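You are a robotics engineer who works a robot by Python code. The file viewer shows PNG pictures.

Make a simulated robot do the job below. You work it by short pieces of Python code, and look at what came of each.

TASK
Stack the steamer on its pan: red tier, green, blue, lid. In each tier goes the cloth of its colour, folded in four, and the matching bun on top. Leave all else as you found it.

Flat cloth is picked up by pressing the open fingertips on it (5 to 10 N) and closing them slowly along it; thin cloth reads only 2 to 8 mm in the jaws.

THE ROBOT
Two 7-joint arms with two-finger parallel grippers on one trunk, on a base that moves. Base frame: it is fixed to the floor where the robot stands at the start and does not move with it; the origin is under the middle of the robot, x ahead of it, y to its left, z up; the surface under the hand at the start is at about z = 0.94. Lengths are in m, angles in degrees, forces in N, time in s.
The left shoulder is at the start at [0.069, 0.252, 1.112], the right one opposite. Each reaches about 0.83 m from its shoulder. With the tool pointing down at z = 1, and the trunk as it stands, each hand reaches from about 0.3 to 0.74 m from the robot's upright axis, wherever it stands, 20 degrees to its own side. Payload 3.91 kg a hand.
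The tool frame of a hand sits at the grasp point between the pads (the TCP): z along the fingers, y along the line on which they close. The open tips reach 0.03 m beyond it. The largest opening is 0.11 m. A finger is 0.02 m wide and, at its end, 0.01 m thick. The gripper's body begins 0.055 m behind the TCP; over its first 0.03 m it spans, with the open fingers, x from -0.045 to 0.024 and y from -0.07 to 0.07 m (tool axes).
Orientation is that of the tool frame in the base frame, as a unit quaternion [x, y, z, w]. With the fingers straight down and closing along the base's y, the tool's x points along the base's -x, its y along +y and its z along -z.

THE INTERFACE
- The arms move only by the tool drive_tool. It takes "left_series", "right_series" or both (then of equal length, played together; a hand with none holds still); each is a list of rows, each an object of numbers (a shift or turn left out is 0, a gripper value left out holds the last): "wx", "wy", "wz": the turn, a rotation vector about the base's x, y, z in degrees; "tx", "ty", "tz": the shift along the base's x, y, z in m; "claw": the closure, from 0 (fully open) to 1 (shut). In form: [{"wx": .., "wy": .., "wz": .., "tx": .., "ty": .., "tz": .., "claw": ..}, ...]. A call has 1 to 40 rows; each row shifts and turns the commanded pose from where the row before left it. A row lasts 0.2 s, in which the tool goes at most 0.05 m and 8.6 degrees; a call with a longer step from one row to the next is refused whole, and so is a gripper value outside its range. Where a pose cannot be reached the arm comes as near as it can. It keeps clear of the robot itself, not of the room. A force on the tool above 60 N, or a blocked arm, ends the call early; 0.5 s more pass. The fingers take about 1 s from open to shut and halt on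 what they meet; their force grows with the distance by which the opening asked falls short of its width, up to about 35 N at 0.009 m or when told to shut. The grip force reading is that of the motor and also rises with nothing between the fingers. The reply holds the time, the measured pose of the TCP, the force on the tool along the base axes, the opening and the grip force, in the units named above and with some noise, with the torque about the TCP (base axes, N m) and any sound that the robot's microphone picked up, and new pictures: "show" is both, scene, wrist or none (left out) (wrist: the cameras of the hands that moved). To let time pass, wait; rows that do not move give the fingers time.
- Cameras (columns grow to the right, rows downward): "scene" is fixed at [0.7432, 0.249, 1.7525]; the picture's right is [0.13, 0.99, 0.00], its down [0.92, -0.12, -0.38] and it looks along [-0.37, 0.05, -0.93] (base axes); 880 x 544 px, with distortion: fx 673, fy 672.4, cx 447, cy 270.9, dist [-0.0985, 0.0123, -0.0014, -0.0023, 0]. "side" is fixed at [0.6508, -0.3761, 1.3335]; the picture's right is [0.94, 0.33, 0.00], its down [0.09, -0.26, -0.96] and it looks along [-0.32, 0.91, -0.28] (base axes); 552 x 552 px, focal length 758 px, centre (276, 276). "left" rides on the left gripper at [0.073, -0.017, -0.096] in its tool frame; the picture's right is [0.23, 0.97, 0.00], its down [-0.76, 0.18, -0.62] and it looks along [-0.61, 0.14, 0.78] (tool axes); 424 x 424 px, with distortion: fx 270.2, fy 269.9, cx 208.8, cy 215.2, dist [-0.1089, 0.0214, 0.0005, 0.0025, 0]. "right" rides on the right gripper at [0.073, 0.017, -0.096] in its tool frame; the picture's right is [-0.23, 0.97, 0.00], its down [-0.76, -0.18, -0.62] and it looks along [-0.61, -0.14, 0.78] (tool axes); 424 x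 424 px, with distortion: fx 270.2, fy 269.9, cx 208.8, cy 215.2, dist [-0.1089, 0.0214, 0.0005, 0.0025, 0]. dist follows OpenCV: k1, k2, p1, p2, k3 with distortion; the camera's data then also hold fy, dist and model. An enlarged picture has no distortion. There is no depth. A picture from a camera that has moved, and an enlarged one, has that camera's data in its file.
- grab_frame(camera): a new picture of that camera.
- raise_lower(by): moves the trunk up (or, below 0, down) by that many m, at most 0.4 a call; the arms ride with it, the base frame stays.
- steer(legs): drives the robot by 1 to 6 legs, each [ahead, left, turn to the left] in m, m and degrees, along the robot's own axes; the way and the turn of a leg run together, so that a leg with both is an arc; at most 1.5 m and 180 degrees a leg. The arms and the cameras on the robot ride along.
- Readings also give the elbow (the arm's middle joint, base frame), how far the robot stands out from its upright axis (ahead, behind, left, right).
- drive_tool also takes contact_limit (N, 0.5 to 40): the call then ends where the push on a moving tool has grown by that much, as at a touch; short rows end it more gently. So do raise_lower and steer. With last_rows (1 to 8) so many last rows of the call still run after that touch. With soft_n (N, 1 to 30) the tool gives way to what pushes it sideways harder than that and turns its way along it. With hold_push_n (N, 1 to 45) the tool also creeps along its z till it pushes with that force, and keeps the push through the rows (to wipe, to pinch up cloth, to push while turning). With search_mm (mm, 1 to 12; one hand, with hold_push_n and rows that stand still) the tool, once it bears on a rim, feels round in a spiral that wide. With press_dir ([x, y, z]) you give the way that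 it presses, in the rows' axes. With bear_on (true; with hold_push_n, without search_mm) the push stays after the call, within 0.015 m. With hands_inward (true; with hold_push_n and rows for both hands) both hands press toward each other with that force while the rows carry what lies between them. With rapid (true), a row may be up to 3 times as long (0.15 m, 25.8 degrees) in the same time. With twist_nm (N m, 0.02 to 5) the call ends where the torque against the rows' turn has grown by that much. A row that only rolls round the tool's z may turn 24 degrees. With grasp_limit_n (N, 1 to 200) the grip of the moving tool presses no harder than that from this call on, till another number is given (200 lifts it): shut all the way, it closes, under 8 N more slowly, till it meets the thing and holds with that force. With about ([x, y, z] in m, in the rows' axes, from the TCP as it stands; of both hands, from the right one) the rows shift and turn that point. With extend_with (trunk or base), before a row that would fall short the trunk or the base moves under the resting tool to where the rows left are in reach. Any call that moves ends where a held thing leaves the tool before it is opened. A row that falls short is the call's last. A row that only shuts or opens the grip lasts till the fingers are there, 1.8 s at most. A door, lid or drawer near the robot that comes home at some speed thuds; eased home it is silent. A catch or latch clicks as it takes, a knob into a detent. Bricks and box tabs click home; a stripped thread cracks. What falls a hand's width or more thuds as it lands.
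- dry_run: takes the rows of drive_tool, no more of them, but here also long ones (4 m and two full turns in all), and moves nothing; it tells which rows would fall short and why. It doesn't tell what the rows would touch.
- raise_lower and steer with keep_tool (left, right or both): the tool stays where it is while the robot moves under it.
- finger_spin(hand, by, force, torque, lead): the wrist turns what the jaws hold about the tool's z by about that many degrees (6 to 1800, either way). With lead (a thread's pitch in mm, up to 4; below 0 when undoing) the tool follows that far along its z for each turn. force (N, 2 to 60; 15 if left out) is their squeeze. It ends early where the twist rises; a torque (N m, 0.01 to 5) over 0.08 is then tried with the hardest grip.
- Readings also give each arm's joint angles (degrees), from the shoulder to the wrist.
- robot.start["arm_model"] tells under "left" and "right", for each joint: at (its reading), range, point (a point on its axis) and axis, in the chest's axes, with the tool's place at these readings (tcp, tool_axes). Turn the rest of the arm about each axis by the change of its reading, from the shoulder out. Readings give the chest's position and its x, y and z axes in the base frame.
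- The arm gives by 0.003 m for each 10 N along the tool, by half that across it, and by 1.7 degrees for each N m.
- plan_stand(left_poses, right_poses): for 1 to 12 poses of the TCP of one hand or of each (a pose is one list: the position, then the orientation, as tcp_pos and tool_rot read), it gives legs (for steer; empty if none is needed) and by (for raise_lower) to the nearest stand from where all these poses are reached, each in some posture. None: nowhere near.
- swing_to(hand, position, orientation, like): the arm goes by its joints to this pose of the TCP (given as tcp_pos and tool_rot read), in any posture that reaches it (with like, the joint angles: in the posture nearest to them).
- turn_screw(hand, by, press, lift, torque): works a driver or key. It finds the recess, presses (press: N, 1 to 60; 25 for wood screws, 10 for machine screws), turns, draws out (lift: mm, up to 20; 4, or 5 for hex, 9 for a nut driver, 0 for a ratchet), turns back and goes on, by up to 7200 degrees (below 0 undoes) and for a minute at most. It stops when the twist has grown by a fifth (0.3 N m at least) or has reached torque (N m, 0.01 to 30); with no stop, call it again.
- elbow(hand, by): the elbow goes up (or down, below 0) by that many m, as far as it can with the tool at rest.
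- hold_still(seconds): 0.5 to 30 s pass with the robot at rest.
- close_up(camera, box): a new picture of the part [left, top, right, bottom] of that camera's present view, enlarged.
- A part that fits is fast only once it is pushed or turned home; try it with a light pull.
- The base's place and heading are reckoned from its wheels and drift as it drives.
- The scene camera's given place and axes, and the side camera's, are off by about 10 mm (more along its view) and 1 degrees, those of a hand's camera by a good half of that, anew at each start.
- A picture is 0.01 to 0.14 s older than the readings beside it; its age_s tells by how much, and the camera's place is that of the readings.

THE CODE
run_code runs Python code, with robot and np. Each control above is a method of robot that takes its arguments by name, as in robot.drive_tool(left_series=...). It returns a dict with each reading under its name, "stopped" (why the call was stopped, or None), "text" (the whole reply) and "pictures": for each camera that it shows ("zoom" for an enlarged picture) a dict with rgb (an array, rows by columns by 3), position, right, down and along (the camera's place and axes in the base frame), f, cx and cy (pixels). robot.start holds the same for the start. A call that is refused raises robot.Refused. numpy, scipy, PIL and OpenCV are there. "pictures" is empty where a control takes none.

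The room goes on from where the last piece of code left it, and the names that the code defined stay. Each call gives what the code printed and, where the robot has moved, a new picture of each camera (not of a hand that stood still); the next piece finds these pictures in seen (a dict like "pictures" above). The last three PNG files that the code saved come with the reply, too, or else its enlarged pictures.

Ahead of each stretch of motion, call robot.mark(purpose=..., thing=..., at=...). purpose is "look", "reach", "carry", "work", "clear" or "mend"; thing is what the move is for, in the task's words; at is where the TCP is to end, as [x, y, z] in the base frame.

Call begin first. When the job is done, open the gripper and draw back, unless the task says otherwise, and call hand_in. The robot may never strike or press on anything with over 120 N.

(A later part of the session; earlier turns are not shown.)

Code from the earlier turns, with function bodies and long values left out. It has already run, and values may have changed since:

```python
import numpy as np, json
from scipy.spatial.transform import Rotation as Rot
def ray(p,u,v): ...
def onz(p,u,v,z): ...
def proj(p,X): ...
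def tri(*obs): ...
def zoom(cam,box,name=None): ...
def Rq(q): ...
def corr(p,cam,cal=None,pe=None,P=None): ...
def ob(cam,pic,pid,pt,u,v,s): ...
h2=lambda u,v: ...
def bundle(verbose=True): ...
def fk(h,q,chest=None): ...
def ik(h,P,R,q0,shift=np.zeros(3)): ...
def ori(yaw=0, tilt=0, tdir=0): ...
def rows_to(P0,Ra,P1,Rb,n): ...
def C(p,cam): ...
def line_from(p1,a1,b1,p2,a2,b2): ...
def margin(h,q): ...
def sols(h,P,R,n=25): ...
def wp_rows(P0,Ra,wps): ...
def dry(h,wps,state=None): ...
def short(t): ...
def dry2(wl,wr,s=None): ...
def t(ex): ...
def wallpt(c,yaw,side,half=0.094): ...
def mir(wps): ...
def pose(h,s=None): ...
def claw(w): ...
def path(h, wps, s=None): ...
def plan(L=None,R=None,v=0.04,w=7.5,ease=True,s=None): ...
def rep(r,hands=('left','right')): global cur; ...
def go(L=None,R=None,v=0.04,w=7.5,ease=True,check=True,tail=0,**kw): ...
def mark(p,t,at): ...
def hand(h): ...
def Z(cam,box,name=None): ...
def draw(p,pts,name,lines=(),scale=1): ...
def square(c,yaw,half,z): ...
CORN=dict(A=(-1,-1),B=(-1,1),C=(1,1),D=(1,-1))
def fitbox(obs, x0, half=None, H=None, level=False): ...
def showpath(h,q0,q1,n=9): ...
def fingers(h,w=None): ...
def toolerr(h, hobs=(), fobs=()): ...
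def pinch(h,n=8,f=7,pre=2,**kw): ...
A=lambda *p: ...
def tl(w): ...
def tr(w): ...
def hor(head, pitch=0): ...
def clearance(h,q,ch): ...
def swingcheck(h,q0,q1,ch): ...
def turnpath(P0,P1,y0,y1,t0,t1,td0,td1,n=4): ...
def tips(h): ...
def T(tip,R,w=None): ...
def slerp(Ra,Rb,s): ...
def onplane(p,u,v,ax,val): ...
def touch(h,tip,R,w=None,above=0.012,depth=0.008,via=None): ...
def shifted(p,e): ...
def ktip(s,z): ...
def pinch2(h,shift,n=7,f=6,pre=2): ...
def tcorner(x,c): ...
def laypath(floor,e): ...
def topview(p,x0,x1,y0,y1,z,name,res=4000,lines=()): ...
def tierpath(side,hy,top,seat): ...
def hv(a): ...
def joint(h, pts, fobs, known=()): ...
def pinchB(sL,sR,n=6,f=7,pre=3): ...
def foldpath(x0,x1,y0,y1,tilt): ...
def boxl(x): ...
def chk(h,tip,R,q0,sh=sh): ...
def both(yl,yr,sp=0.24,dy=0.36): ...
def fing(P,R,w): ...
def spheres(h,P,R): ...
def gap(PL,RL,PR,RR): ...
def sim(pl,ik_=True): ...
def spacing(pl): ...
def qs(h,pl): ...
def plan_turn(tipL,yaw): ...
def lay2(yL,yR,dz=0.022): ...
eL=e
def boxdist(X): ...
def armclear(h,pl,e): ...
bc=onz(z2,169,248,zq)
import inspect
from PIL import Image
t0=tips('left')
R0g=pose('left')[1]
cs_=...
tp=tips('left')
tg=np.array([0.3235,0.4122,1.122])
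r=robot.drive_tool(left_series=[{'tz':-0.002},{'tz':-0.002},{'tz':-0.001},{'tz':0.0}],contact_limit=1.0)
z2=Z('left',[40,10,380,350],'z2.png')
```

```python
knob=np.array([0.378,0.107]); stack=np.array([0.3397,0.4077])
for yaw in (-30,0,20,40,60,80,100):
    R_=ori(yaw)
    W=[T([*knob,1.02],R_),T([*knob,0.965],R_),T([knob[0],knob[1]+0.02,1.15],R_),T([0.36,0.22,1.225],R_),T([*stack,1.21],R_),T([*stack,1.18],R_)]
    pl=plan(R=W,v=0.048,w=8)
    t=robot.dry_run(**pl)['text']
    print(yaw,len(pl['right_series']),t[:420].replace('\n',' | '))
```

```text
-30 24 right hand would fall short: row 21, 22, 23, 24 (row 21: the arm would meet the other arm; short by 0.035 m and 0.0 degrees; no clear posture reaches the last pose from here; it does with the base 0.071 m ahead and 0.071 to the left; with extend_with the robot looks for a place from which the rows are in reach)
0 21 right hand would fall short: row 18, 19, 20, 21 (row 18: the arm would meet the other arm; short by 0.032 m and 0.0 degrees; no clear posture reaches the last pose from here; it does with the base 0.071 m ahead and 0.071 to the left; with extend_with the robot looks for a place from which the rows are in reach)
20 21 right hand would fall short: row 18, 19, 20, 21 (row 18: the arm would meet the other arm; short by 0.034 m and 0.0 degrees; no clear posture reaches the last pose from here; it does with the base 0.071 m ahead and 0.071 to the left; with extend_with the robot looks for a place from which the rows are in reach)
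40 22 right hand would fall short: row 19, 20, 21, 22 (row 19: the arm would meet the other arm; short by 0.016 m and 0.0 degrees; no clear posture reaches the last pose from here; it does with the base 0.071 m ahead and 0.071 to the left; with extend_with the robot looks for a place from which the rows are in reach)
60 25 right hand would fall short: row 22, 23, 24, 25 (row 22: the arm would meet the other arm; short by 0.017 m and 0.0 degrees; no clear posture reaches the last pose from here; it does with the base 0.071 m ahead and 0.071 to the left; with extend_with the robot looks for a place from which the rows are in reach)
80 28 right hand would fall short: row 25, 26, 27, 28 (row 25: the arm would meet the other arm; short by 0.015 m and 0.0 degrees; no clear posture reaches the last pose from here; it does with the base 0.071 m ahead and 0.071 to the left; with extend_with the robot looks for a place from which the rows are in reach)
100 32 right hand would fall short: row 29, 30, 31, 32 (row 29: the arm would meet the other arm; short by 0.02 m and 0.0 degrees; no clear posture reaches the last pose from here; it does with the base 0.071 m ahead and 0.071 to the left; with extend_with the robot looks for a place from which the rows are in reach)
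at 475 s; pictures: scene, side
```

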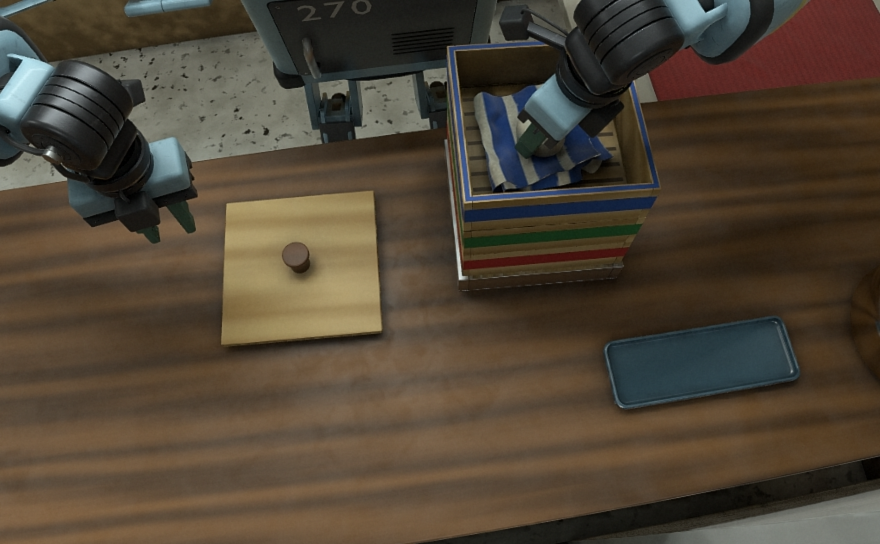

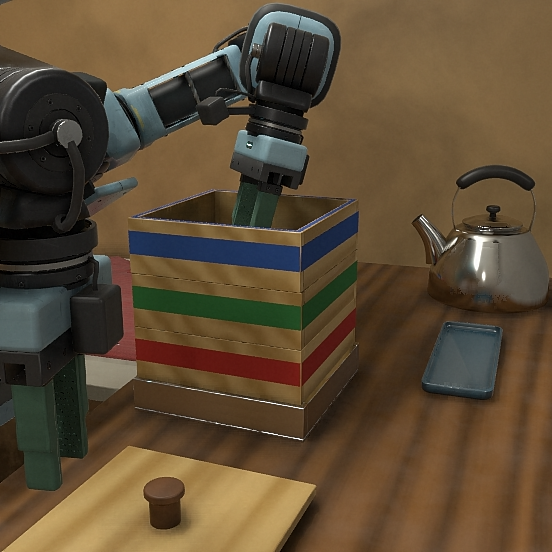

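```python
tl=tips('left')
park=np.array([0.40,0.64,1.215]); Rp=ori(20)
for yaw in (-30,0,20,40,60,80):
    R_=ori(yaw)
    p0=tips('right'); Rr=pose('right')[1]
    WR=[T((p0+np.array([*knob,1.05]))/2,Rr),T([*knob,1.02],R_),T([*knob,0.965],R_),T([knob[0],knob[1]+0.02,1.15],R_),T([0.36,0.22,1.225],R_),T([*stack,1.21],R_),T([*stack,1.18],R_)]
    WL=[T(tl+[0.01,0.01,0.09],R0g),T(park,Rp)]+[T(park,Rp)]*5
    pl=plan(L=WL,R=WR,v=0.048,w=8)
    t=robot.dry_run(**pl)['text']
    print(yaw,len(pl['right_series']),t[:420].replace('\n',' | '))
```

```text
-30 26 right hand would fall short: row 24 (row 24: the arm would meet the robot's body; short by 0.026 m and 0.0 degrees; no clear posture reaches the last pose from here; it does with the base 0.071 m ahead and 0.071 to the left; with extend_with the robot looks for a place from which the rows are in reach)
0 27 right hand would fall short: row 25 (row 25: the arm would meet the robot's body; short by 0.024 m and 0.0 degrees; no clear posture reaches the last pose from here; it does with the base 0.071 m ahead and 0.071 to the left; with extend_with the robot looks for a place from which the rows are in reach)
20 27 right hand would fall short: row 25 (row 25: the arm would meet the robot's body; short by 0.024 m and 0.0 degrees; no clear posture reaches the last pose from here; it does with the base 0.071 m ahead and 0.071 to the left; with extend_with the robot looks for a place from which the rows are in reach)
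40 27 right hand would fall short: row 25 (row 25: the arm would meet the robot's body; short by 0.024 m and 0.0 degrees; no clear posture reaches the last pose from here; it does with the base 0.071 m ahead and 0.071 to the left; with extend_with the robot looks for a place from which the rows are in reach)
60 28 right hand would fall short: row 26 (row 26: the arm would meet the robot's body; short by 0.026 m and 0.0 degrees; no clear posture reaches the last pose from here; it does with the base 0.071 m ahead and 0.071 to the left; with extend_with the robot looks for a place from which the rows are in reach)
80 31 right hand would fall short: row 29 (row 29: the arm would meet the robot's body; short by 0.025 m and 0.0 degrees; no clear posture reaches the last pose from here; it does with the base 0.071 m ahead and 0.071 to the left; with extend_with the robot looks for a place from which the rows are in reach)
at 475 s; pictures: scene, side
```

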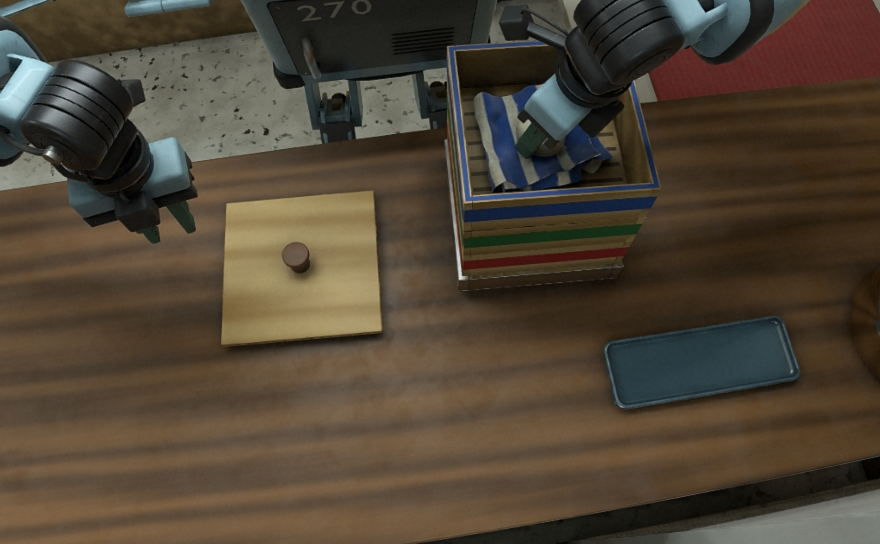

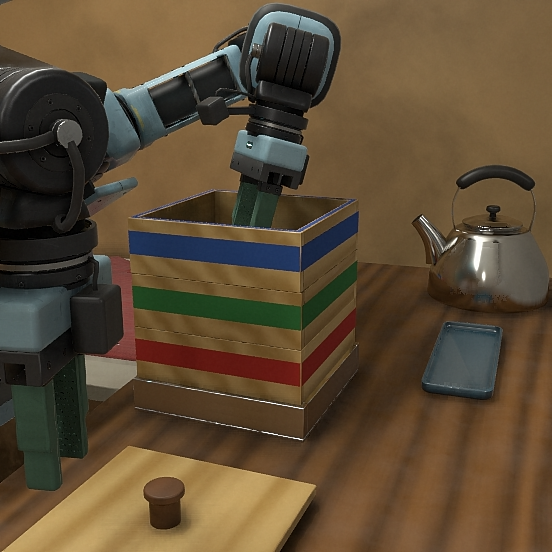

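```python
for yaw,tilt,td in ((90,15,90),(70,15,70),(70,20,70),(50,20,50),(90,25,90),(110,20,110),(0,15,90),(50,25,50)):
    R_=ori(yaw,tilt,td)
    p0=tips('right'); Rr=pose('right')[1]
    WR=[T((p0+np.array([*knob,1.05]))/2,Rr),T([*knob,1.02],R_),T([*knob,0.965],R_),T([knob[0],knob[1]+0.02,1.15],R_),T([0.37,0.22,1.225],R_),T([*stack,1.21],R_),T([*stack,1.18],R_)]
    WL=[T(tl+[0.01,0.01,0.09],R0g),T(park,Rp)]+[T(park,Rp)]*5
    pl=plan(L=WL,R=WR,v=0.048,w=8)
    t=robot.dry_run(**pl)['text']
    print('R',yaw,tilt,td,len(pl['right_series']),t[:200].replace('\n',' | '))
for yaw,tilt,td in ((0,0,0),(-40,0,0),(-60,15,-60),(-90,15,-90),(-90,25,-90),(-45,20,-45)):
    R_=ori(yaw,tilt,td)
    WL=[T(tl+[0.01,0.01,0.09],R0g),T([0.37,0.2,1.2],R_),T([*knob,1.06],R_),T([*knob,0.965],R_)]
    pl=plan(L=WL,v=0.048,w=8)
    t=robot.dry_run(**pl)['text']
    print('L',yaw,tilt,td,len(pl['left_series']),t[:200].replace('\n',' | '),armclear('left',pl,eL)[-1])
```

```text
R 90 15 90 33 every row is in reach
R 70 15 70 30 every row is in reach
R 70 20 70 30 every row is in reach
R 50 20 50 27 every row is in reach
R 90 25 90 33 every row is in reach
R 110 20 110 36 every row is in reach
R 0 15 90 27 every row is in reach
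R 50 25 50 27 every row is in reach
L 0 0 0 16 every row is in reach [0.024 0.126 0.209 1.285]
L -40 0 0 22 every row is in reach [0.009 0.137 0.209 1.261]
L -60 15 -60 26 every row is in reach [-0.02   0.093  0.209  1.258]
L -90 15 -90 30 left hand would fall short: row 23, 24, 25, 27 (row 23: joint 6, 7 at its end (1 is at the shoulder); short by 0.007 m and 2.0 degrees; another posture of the arm reaches the last pose; with extend_wi [-0.036  0.07   0.209  1.236]
L -90 25 -90 31 left hand would fall short: row 24, 26 (row 24: joint 6, 7 at its end (1 is at the shoulder); short by 0.009 m and 3.0 degrees; another posture of the arm reaches the last pose; with extend_with the r [-0.044  0.048  0.209  1.253]
L -45 20 -45 24 every row is in reach [-0.015  0.09   0.209  1.278]
at 475 s; pictures: scene, side
```

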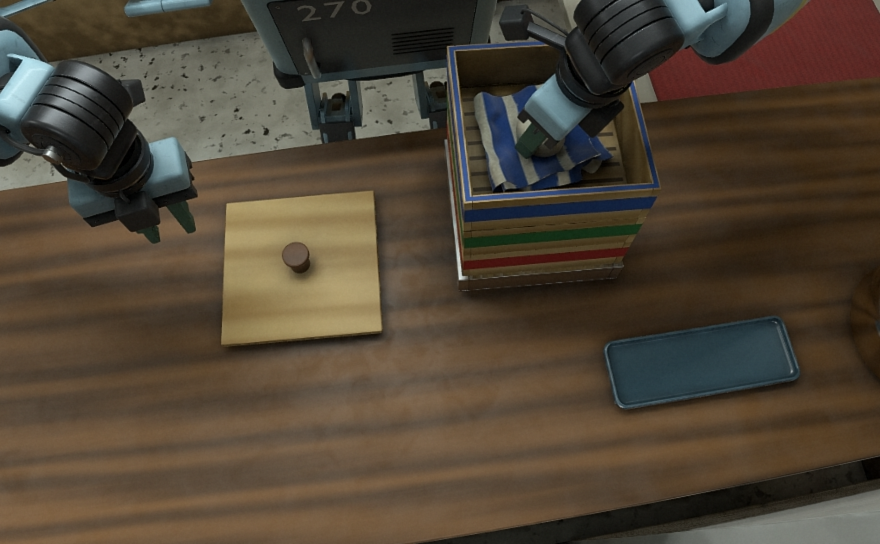

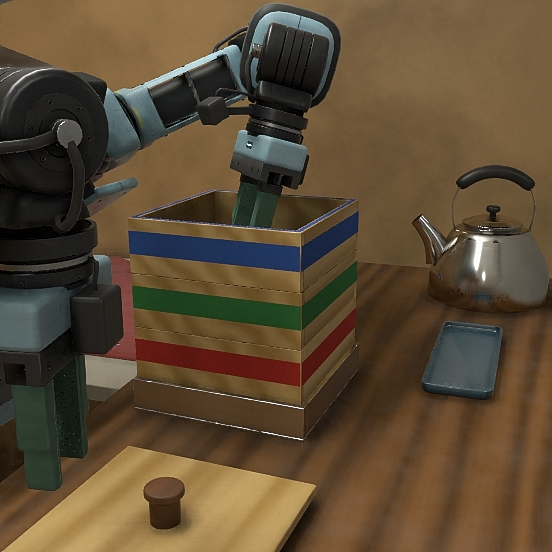

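```python
park=np.array([0.39,0.63,1.215])
WL=[T(tl+[0.003,0.003,0.045],R0g),T([0.335,0.44,1.205],R0g),T(park,R0g)]
pl=plan(L=WL,v=0.045)
print(robot.dry_run(**pl)['text'][:200]); print(armclear('left',pl,eL))
pl['left_series']=[{'claw':claw(0.068)},{'tz':0.0}]+pl['left_series']
mark('clear','blue bun',park-0.03*R0g[:,2])
r=robot.drive_tool(**pl,grasp_limit_n=200);rep(r,['left'])
z=Z('scene',[440,20,680,220],'z.png')
```

```text
every row is in reach
[[0.101 0.037 0.    1.338]
 [0.13  0.073 0.005 1.35 ]
 [0.153 0.101 0.034 1.353]
 [0.158 0.105 0.037 1.346]
 [0.165 0.108 0.04  1.338]
 [0.174 0.11  0.044 1.329]
 [0.187 0.115 0.069 1.32 ]
 [0.204 0.131 0.106 1.313]
 [0.215 0.142 0.126 1.319]]
t 478.3 stopped None
left [0.3961 0.6363 1.2437] yaw 40.0 z [-0.207 -0.185 -0.961] w 0.0683 g 0.0 F [0.0, 0.2, -0.1] T [-0.04, 0.0, 0.01] q [ 145.   64. -103.   92.  -56.  115. -105.]
  | left joints allow a turn about the tool's z of: [60.0, -280.0]
  | robot x, y, heading: [-0.0037, 0.2459, 0.1]
at 478 s; pictures: scene, left, side, z.png
```

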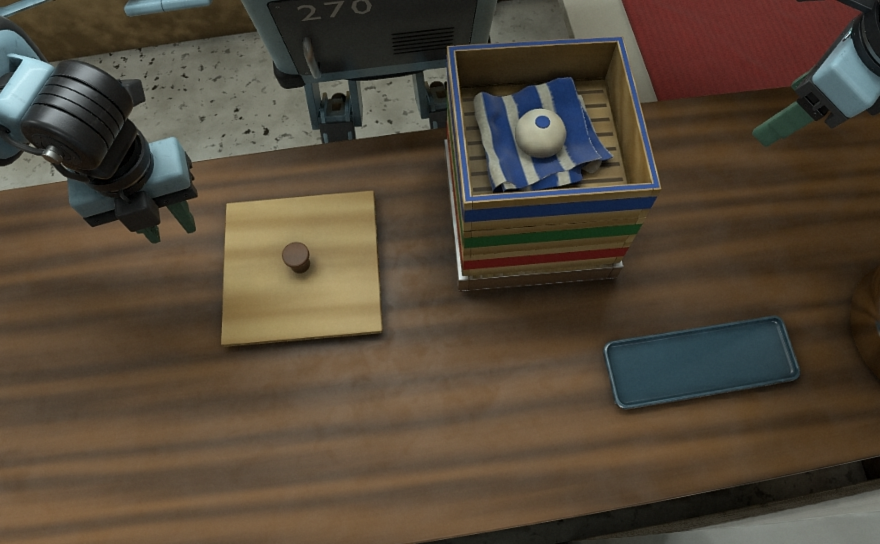

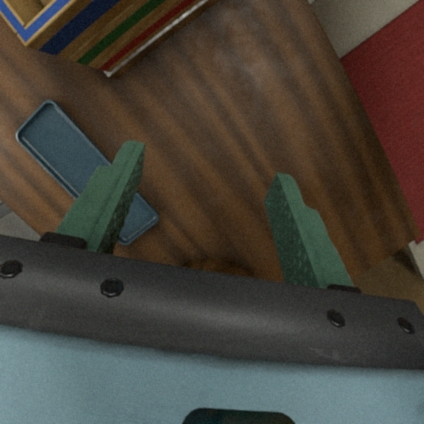

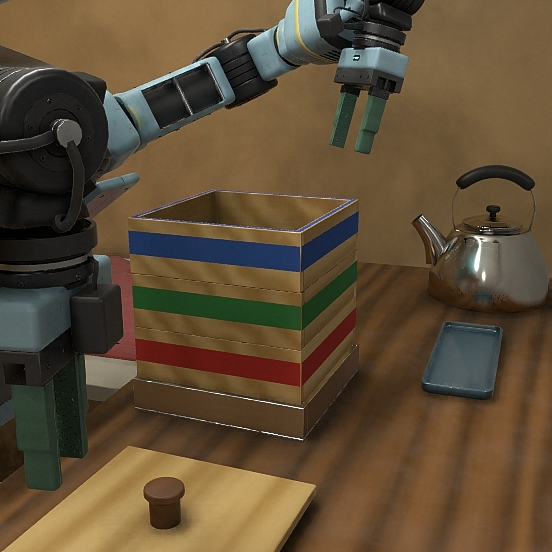

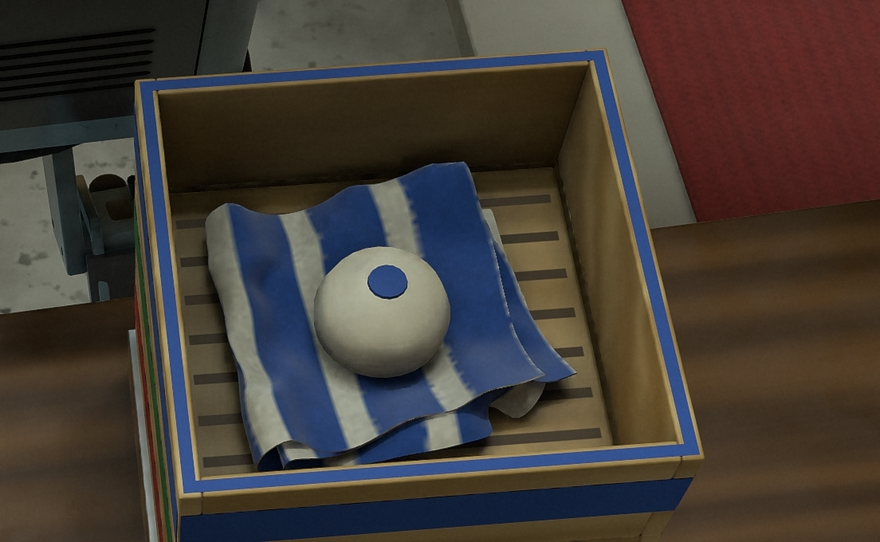

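```python
print(CORN)
zs=Z('scene',[200,170,410,370],'zs.png')
zd=Z('side',[0,400,330,552],'zd.png')
for yaw,tilt,td in ((60,12,60),(60,15,60),(70,15,70),(60,18,60),(50,18,50)):
  for dy in (0.0,0.012,0.025):
    R_=ori(yaw,tilt,td); s_=stack+[-0.005-dy*0.3,dy]
    WR=[T([*knob,1.02],R_),T([*knob,0.968],R_),T([knob[0],knob[1]+0.02,1.15],R_),T([0.37,0.22,1.225],R_),T([*s_,1.21],R_),T([*s_,1.18],R_)]
    pl=plan(R=WR,v=0.048,w=8)
    t=robot.dry_run(**pl)['text']
    print('R',yaw,tilt,td,dy,len(pl['right_series']),t[:140].replace('\n',' | '))
Image.fromarray(zs['rgb']).save('zs.png');Image.fromarray(zd['rgb']).save('zd.png')
```

```text
{'A': (-1, -1), 'B': (-1, 1), 'C': (1, 1), 'D': (1, -1)}
R 60 12 60 0.0 25 every row is in reach
R 60 12 60 0.012 25 every row is in reach
R 60 12 60 0.025 26 right hand would fall short: row 24 (row 24: the arm would meet the robot's body; short by 0.007 m and 0.0 degrees; another posture of the a
R 60 15 60 0.0 25 every row is in reach
R 60 15 60 0.012 26 every row is in reach
R 60 15 60 0.025 26 every row is in reach
R 70 15 70 0.0 27 every row is in reach
R 70 15 70 0.012 27 every row is in reach
R 70 15 70 0.025 28 every row is in reach
R 60 18 60 0.0 26 every row is in reach
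R 60 18 60 0.012 26 every row is in reach
R 60 18 60 0.025 26 every row is in reach
R 50 18 50 0.0 24 every row is in reach
R 50 18 50 0.012 24 every row is in reach
R 50 18 50 0.025 25 every row is in reach
at 478 s; pictures: scene, side, zs.png, zd.png
```

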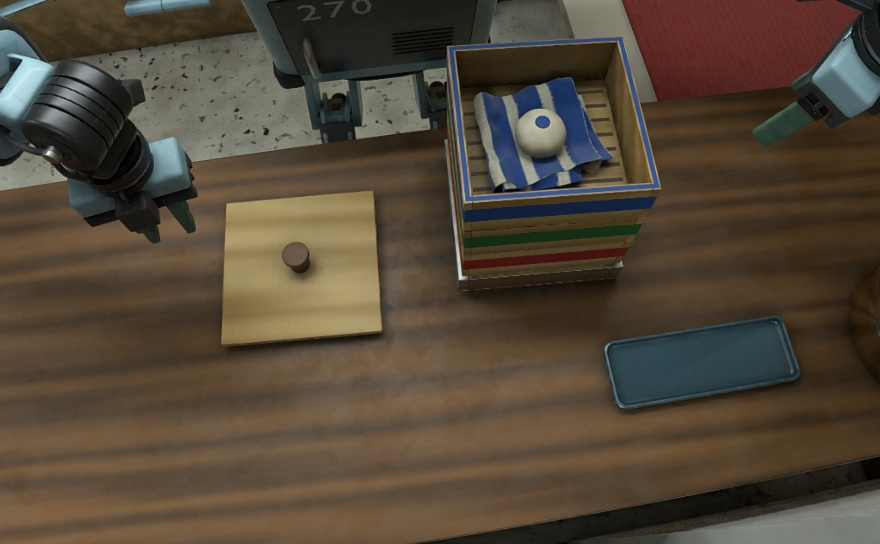

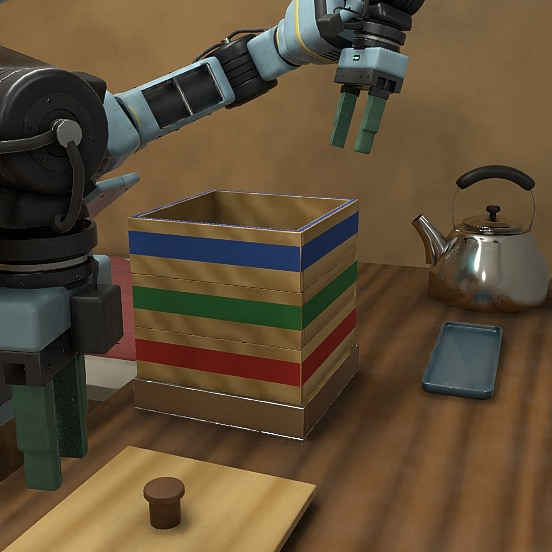

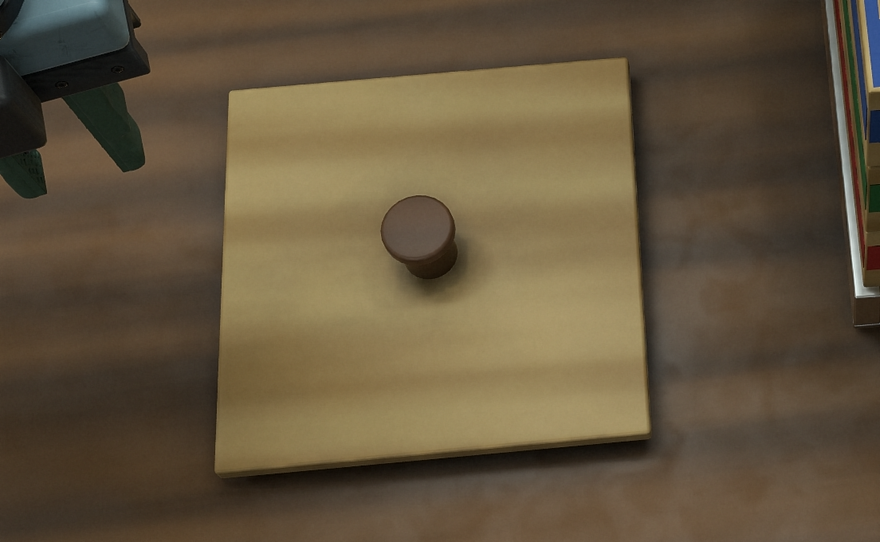

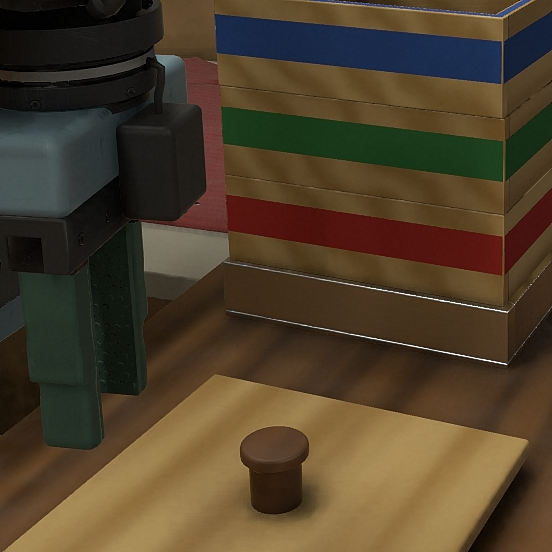

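```python
kt,res=tri((zs,418,228.5),(zd,274,444));print('knob top',kt,res)
xl=fitbox([(zs,'A',1,229,91),(zs,'B',1,627,58),(zs,'C',1,650,433),(zs,'D',1,215,472),(zd,'B',1,216,375),(zd,'C',1,528,439)],[0.378,0.107,0.959,0,0,-2.3,0.098,0.008],H=0.008)
zr=Z('side',[110,170,380,300]); zt=z
xb=fitbox([(zt,'A',1,135,81),(zt,'B',1,607,48),(zt,'C',1,704,455),(zt,'D',1,179,494)],[0.34,0.408,1.167,0,0,-2.6,0.098,0.06],half=xl[6],H=0.06,level=True)
Rk=ori(60,15,60)
eR=np.array([0.005,0.004,0.002])
capc=kt-[0,0,0.005]-eR
tgk=capc+Rk[:,2]*0.017
hov=tgk-Rk[:,2]*0.05
print(tgk,hov)
mark('reach','lid',tgk-0.03*Rk[:,2])
r=go(R=[T(hov,Rk,0.055)],v=0.04,w=8)
zh=Z('right',[90,60,330,300])
circ=[kt-eR+0.015*np.array([np.cos(a),np.sin(a),0]) for a in np.linspace(0,2*np.pi,30)]
draw(zh,[kt-eR],'zh.png',lines=fing(tgk-0.03*Rk[:,2],Rk,0.055)+[circ])
```

```text
knob top [0.3789 0.1071 0.9903] [0.00046704657687806527, 0.00046704657687804955]
fit [ 0.3794  0.1071  0.9601 -0.2657 -0.1183 -2.2286  0.0979  0.008 ] rms 0.39
fit [ 0.3376  0.4081  1.1658  0.0008 -0.0017 -2.9747  0.0979  0.06  ] rms 1.32
[0.3761 0.1069 0.9669] [0.3696 0.0957 1.0152]
t 480.3 stopped None
right [0.3659 0.0893 1.0438] yaw 59.9 z [ 0.128  0.223 -0.966] w 0.0554 g 0.2 F [-0.4, 0.0, -0.3] T [0.03, -0.04, -0.01] q [ 122.   52. -102.  133.   90.  -69.   22.]
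  | right joints allow a turn about the tool's z of: [150.0, -190.0]
  | robot x, y, heading: [-0.0037, 0.2459, 0.1]
at 480 s; pictures: scene, right, side, zh.png
```

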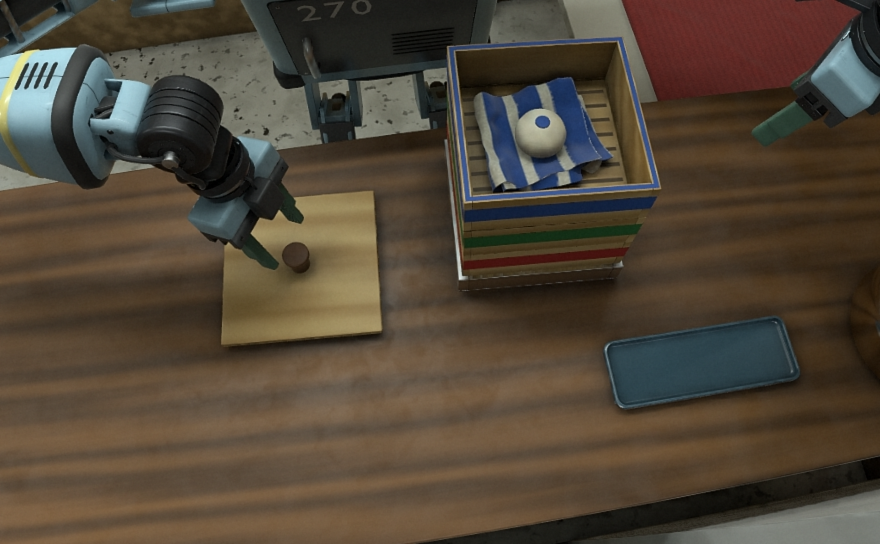

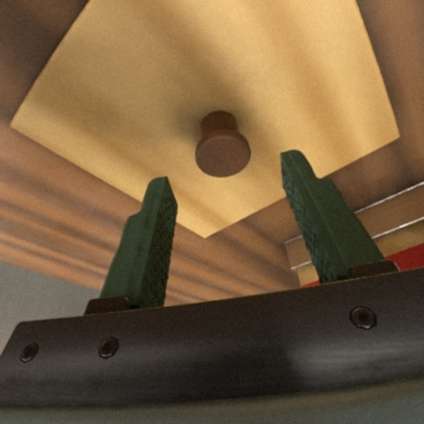

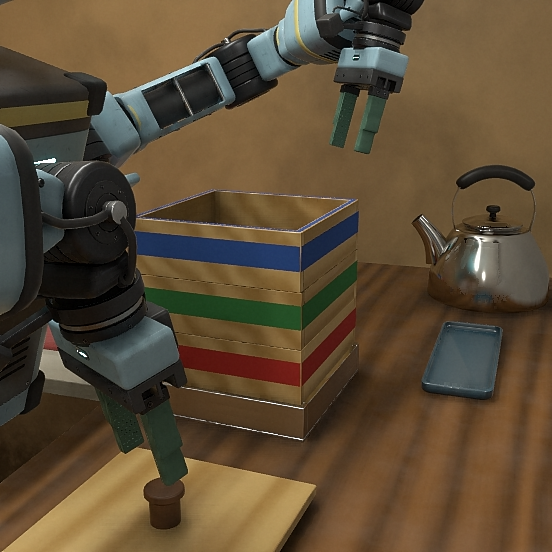

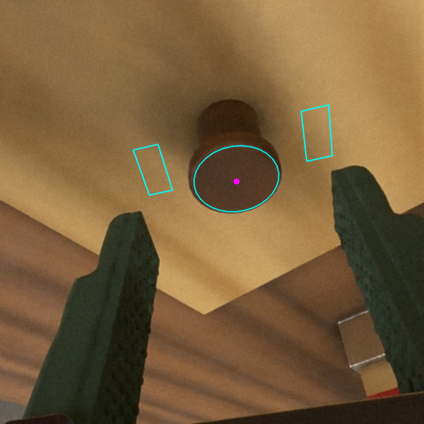

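```python
P,R=pose('right')
a=Z('scene',[230,170,350,290]); draw(a,[kt],'a.png',lines=fing(P+eR,R,0.0554))
b=Z('side',[80,400,230,550]); draw(b,[kt],'b.png',lines=fing(P+eR,R,0.0554))
```

```text
at 480 s; pictures: a.png, b.png
```

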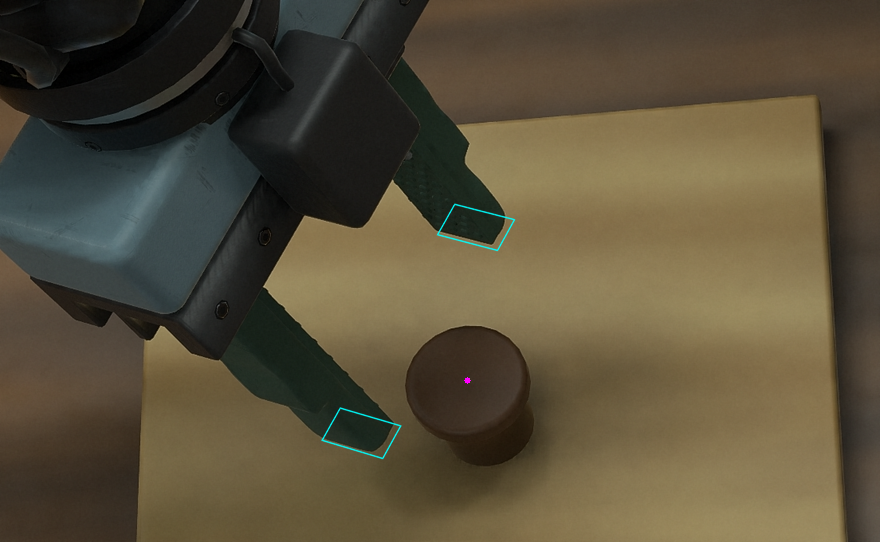

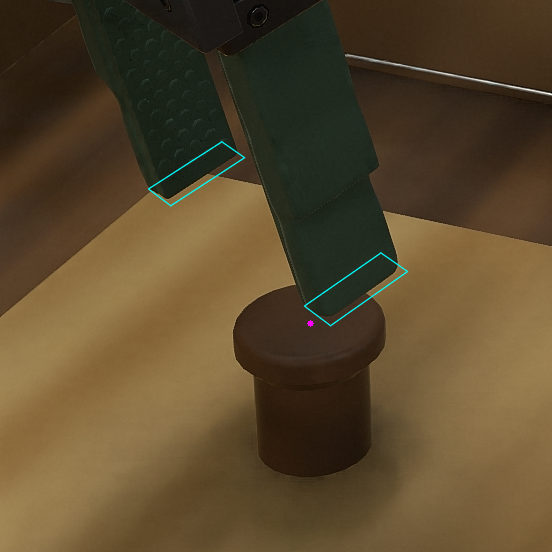

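```python
eR=np.array([0.0045,0.0035,0.0025])
capc=kt-[0,0,0.004]-eR
tgk=capc+Rk[:,2]*0.017
mark('reach','lid',tgk-0.03*Rk[:,2])
pl=plan(R=[T(tgk,Rk)],v=0.02)
pl['right_series']+=[{'claw':1.0}]
r=robot.drive_tool(**pl);rep(r,['right'])
print(tips('right'))
b=Z('side',[80,400,230,550],'b.png')
zh=Z('right',[90,60,330,300],'zh.png')
```

```text
t 482.2 stopped None
right [0.3725 0.1009 0.9962] yaw 59.9 z [ 0.128  0.223 -0.966] w 0.0327 g 35.5 F [-0.6, 0.3, 0.0] T [-0.03, -0.06, -0.03] q [ 116.   48. -105.  130.   82.  -66.   24.]
  | right joints allow a turn about the tool's z of: [150.0, -190.0]
  | robot x, y, heading: [-0.0037, 0.2459, 0.1]
[0.3763 0.1076 0.9672]
at 482 s; pictures: scene, right, side, b.png, zh.png
```

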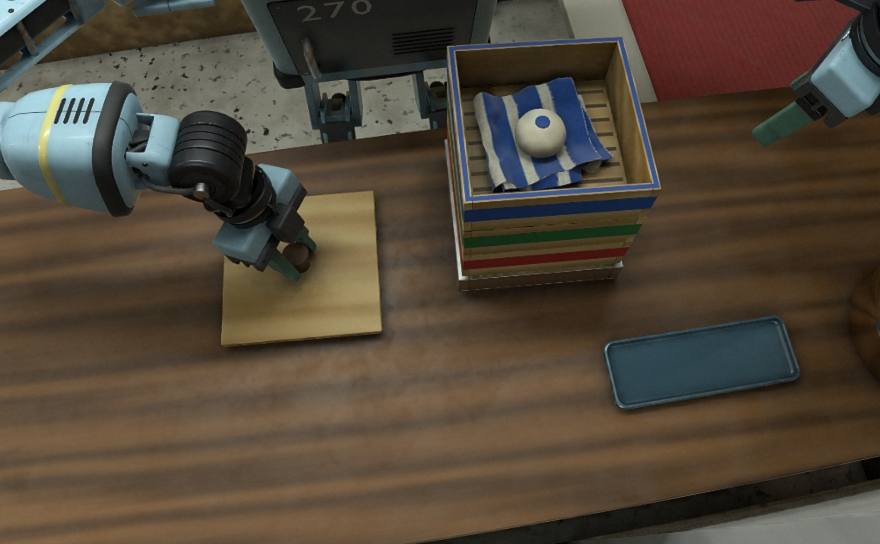

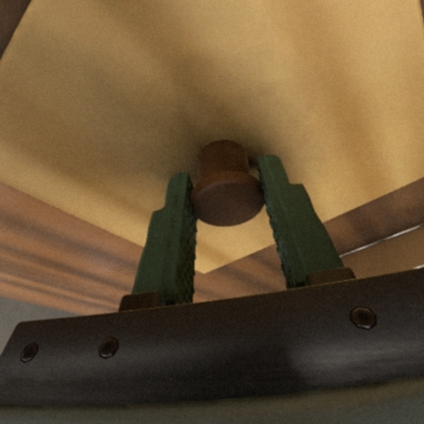

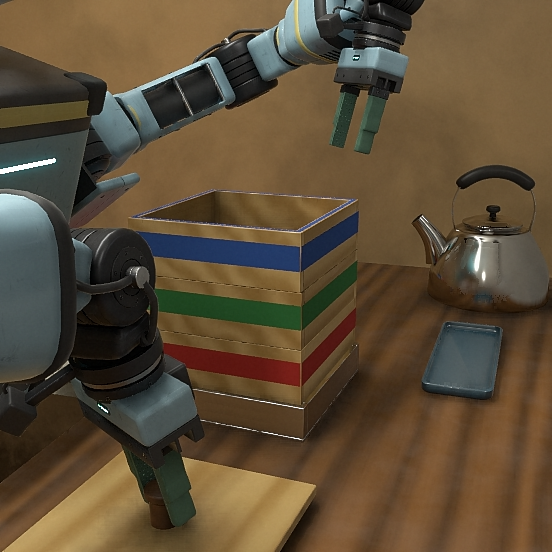

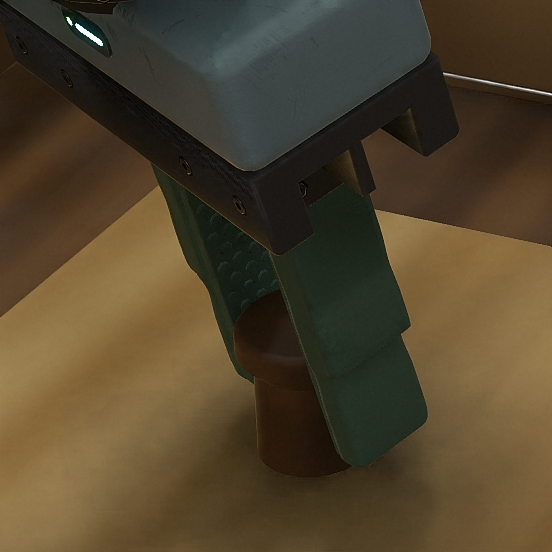

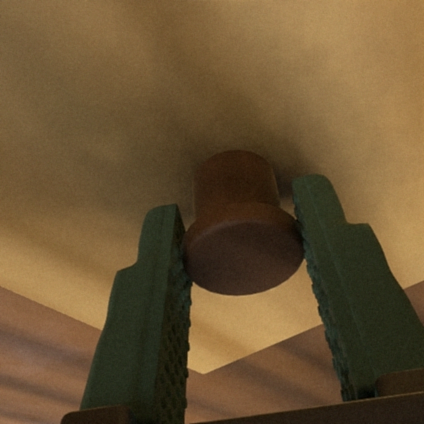

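```python
tk=tips('right'); Rk0=pose('right')[1]
Rk1=Rot.from_euler('z',-0.5,degrees=True).as_matrix()@Rk0
d=np.array([-0.0407,0.3009,0.0])
WR=[T(tk+[0,0,0.05],Rk0),T(tk+[0,0.025,0.2],Rk0),T(tk+[-0.004,0.085,0.258],Rk1),T(tk+[-0.028,0.24,0.256],Rk1),T(tk+d+[0,0,0.238],Rk1)]
pl=plan(R=WR,v=0.035)
X=tk+np.cumsum([[x['tx'],x['ty'],x['tz']] for x in pl['right_series']],0)
print(np.round(np.c_[X[:,1]-tk[1]+0.209,X[:,2]-tk[2]+0.943],3).tolist())
print([round(s[0],3) for s in sim(pl,False)][-3:])
mark('carry','lid',tk+d+[0,0,0.214]-0.03*Rk1[:,2])
r=go(R=WR,v=0.035)
zs=Z('scene',[420,0,700,230],'zs.png')
zd=Z('side',[110,110,380,300],'zd.png')
```

```text
[[0.209, 0.962], [0.209, 0.995], [0.211, 1.03], [0.215, 1.065], [0.222, 1.1], [0.23, 1.131], [0.243, 1.16], [0.268, 1.189], [0.297, 1.201], [0.327, 1.201], [0.361, 1.201], [0.396, 1.2], [0.431, 1.199], [0.464, 1.197], [0.496, 1.187], [0.51, 1.181]]
[np.float64(0.169), np.float64(0.141), np.float64(0.129)]
t 485.9 stopped None
right [0.3322 0.4015 1.234 ] yaw 59.7 z [ 0.131  0.222 -0.966] w 0.0327 g 35.4 F [-0.5, 0.4, -3.0] T [-0.04, -0.05, -0.02] q [143.  -5. -88.  88. 116. -78.  35.]
  | right joints allow a turn about the tool's z of: [60.0, -210.0]
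  | robot x, y, heading: [-0.0037, 0.2459, 0.1]
at 486 s; pictures: scene, right, side, zs.png, zd.png
```

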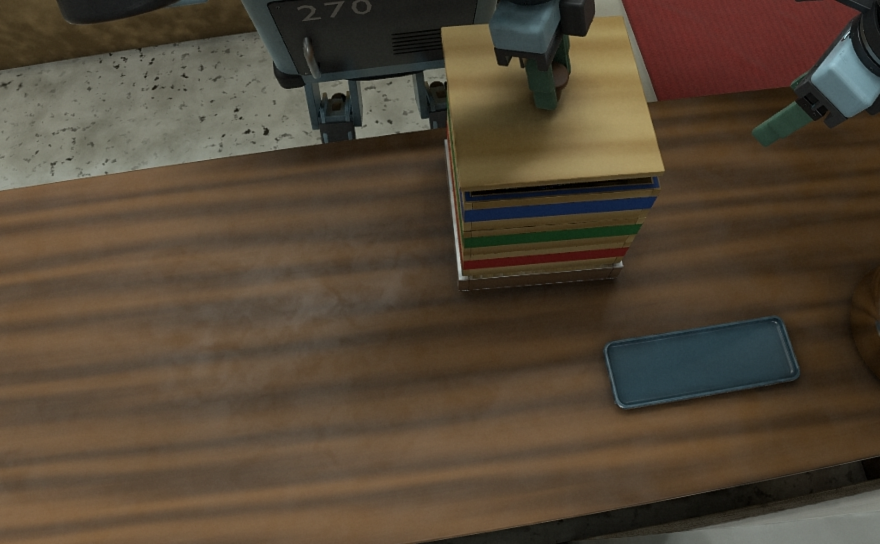

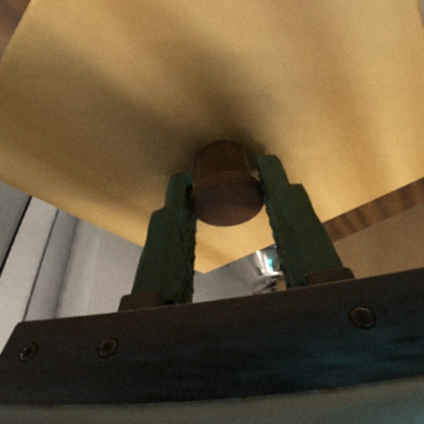

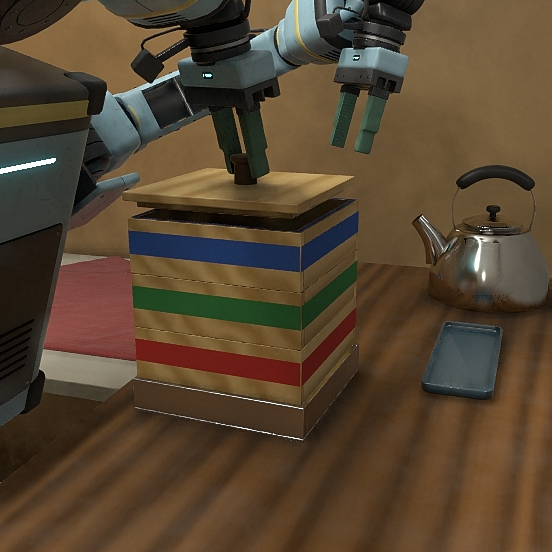

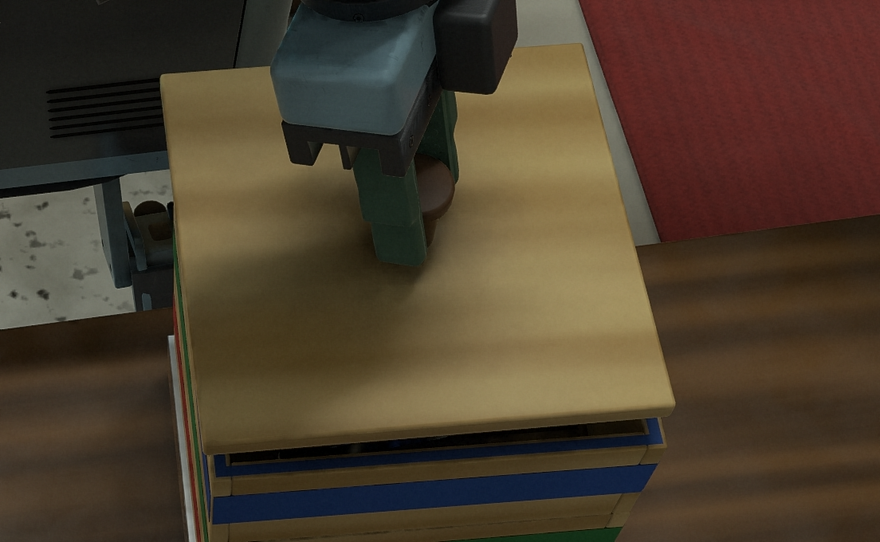

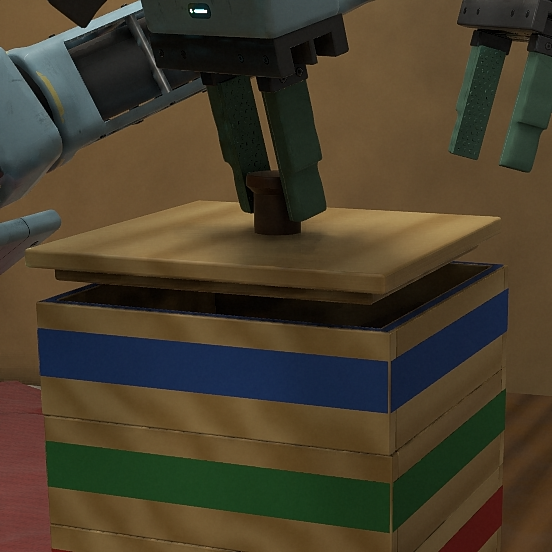

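```python
xl2=fitbox([(zs,'A',1,160,75),(zs,'B',1,582,43),(zs,'C',1,675,404),(zs,'D',1,204,446),(zd,'A',1,25,250),(zd,'D',1,386,277),(zd,'C',1,502,217),(zd,'B',1,197,201)],[0.335,0.408,1.198,0,0,-2.6,0.098,0.008],half=0.0979,H=0.008)
xb2=fitbox([(zt,'A',1,135,81),(zt,'B',1,607,48),(zt,'C',1,704,455),(zt,'D',1,179,494),(zd,'A',1,36,301),(zd,'D',1,391,332),(zd,'C',1,509,266)],[0.34,0.408,1.167,0,0,-2.6,0.098,0.06],half=0.0979,H=0.06)
print(xb2-xl2)
a=Z('side',[110,180,190,260],'a.png');b=Z('side',[275,165,375,265],'b.png')
```

```text
fit [ 0.3364  0.4026  1.1949  0.2744  0.0952 -2.2374  0.0979  0.008 ] rms 0.94
fit [ 0.3387  0.4077  1.1669  0.0454 -0.1658 -2.9834  0.0979  0.06  ] rms 1.51
[ 0.0023  0.0052 -0.028  -0.229  -0.2609 -0.746   0.      0.052 ]
at 486 s; pictures: a.png, b.png
```

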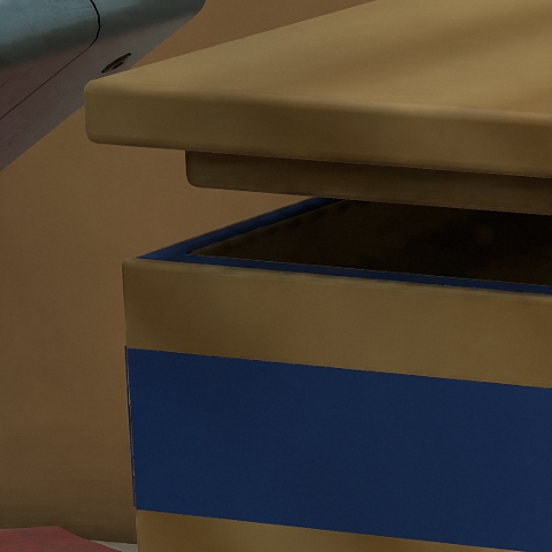

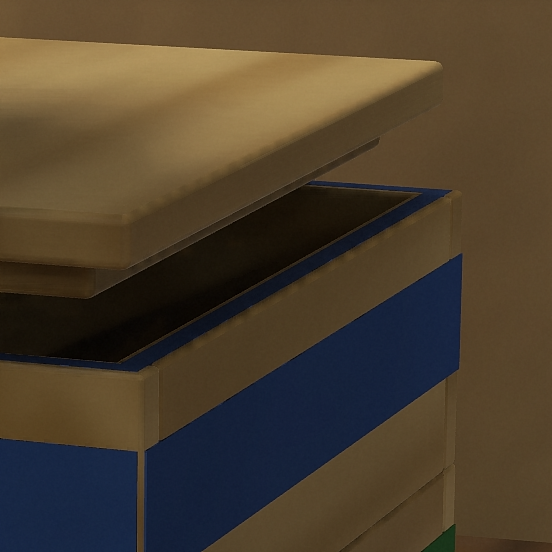

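```python
t1=tips('right'); R1=pose('right')[1]
R2=Rot.from_euler('z',-0.7,degrees=True).as_matrix()@R1
# the arm sags a little under the lid: work with relative rows
rows=[dict(tx=0.0014,ty=0.0032,tz=-0.003,wz=-0.45),dict(tx=0.0009,ty=0.002,tz=-0.004,wz=-0.25)]+[dict(tz=-0.004)]*2+[dict(tz=-0.003)]*2+[dict(tz=-0.002)]*2
r=robot.drive_tool(right_series=rows,contact_limit=5);rep(r,['right'])
print(tips('right')-t1)
zs=Z('scene',[420,0,700,230],'zs.png')
a=Z('side',[110,180,190,260],'a.png');b=Z('side',[275,165,375,265],'b.png')
```

```text
t 487.9 stopped stopped in row 8 (right hand): the force on the tool changed by as much as was asked; the commanded pose now lies on the row's line, as far along as the tool got
right [0.335  0.4063 1.2149] yaw 59.0 z [ 0.134  0.222 -0.966] w 0.0327 g 34.7 F [-0.8, 0.3, -2.7] T [-0.04, -0.08, -0.03] q [141.  -6. -89.  89. 114. -76.  37.]
  | right joints allow a turn about the tool's z of: [130.0, -210.0]
  | robot x, y, heading: [-0.0036, 0.2459, 0.1]
  | stopped in row 8 (right hand): the force on the tool changed by as much as was asked; the commanded pose now lies on the row's line, as far along as the tool got
[ 0.0029  0.0048 -0.0191]
at 488 s; pictures: scene, right, side, zs.png, a.png, b.png
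```

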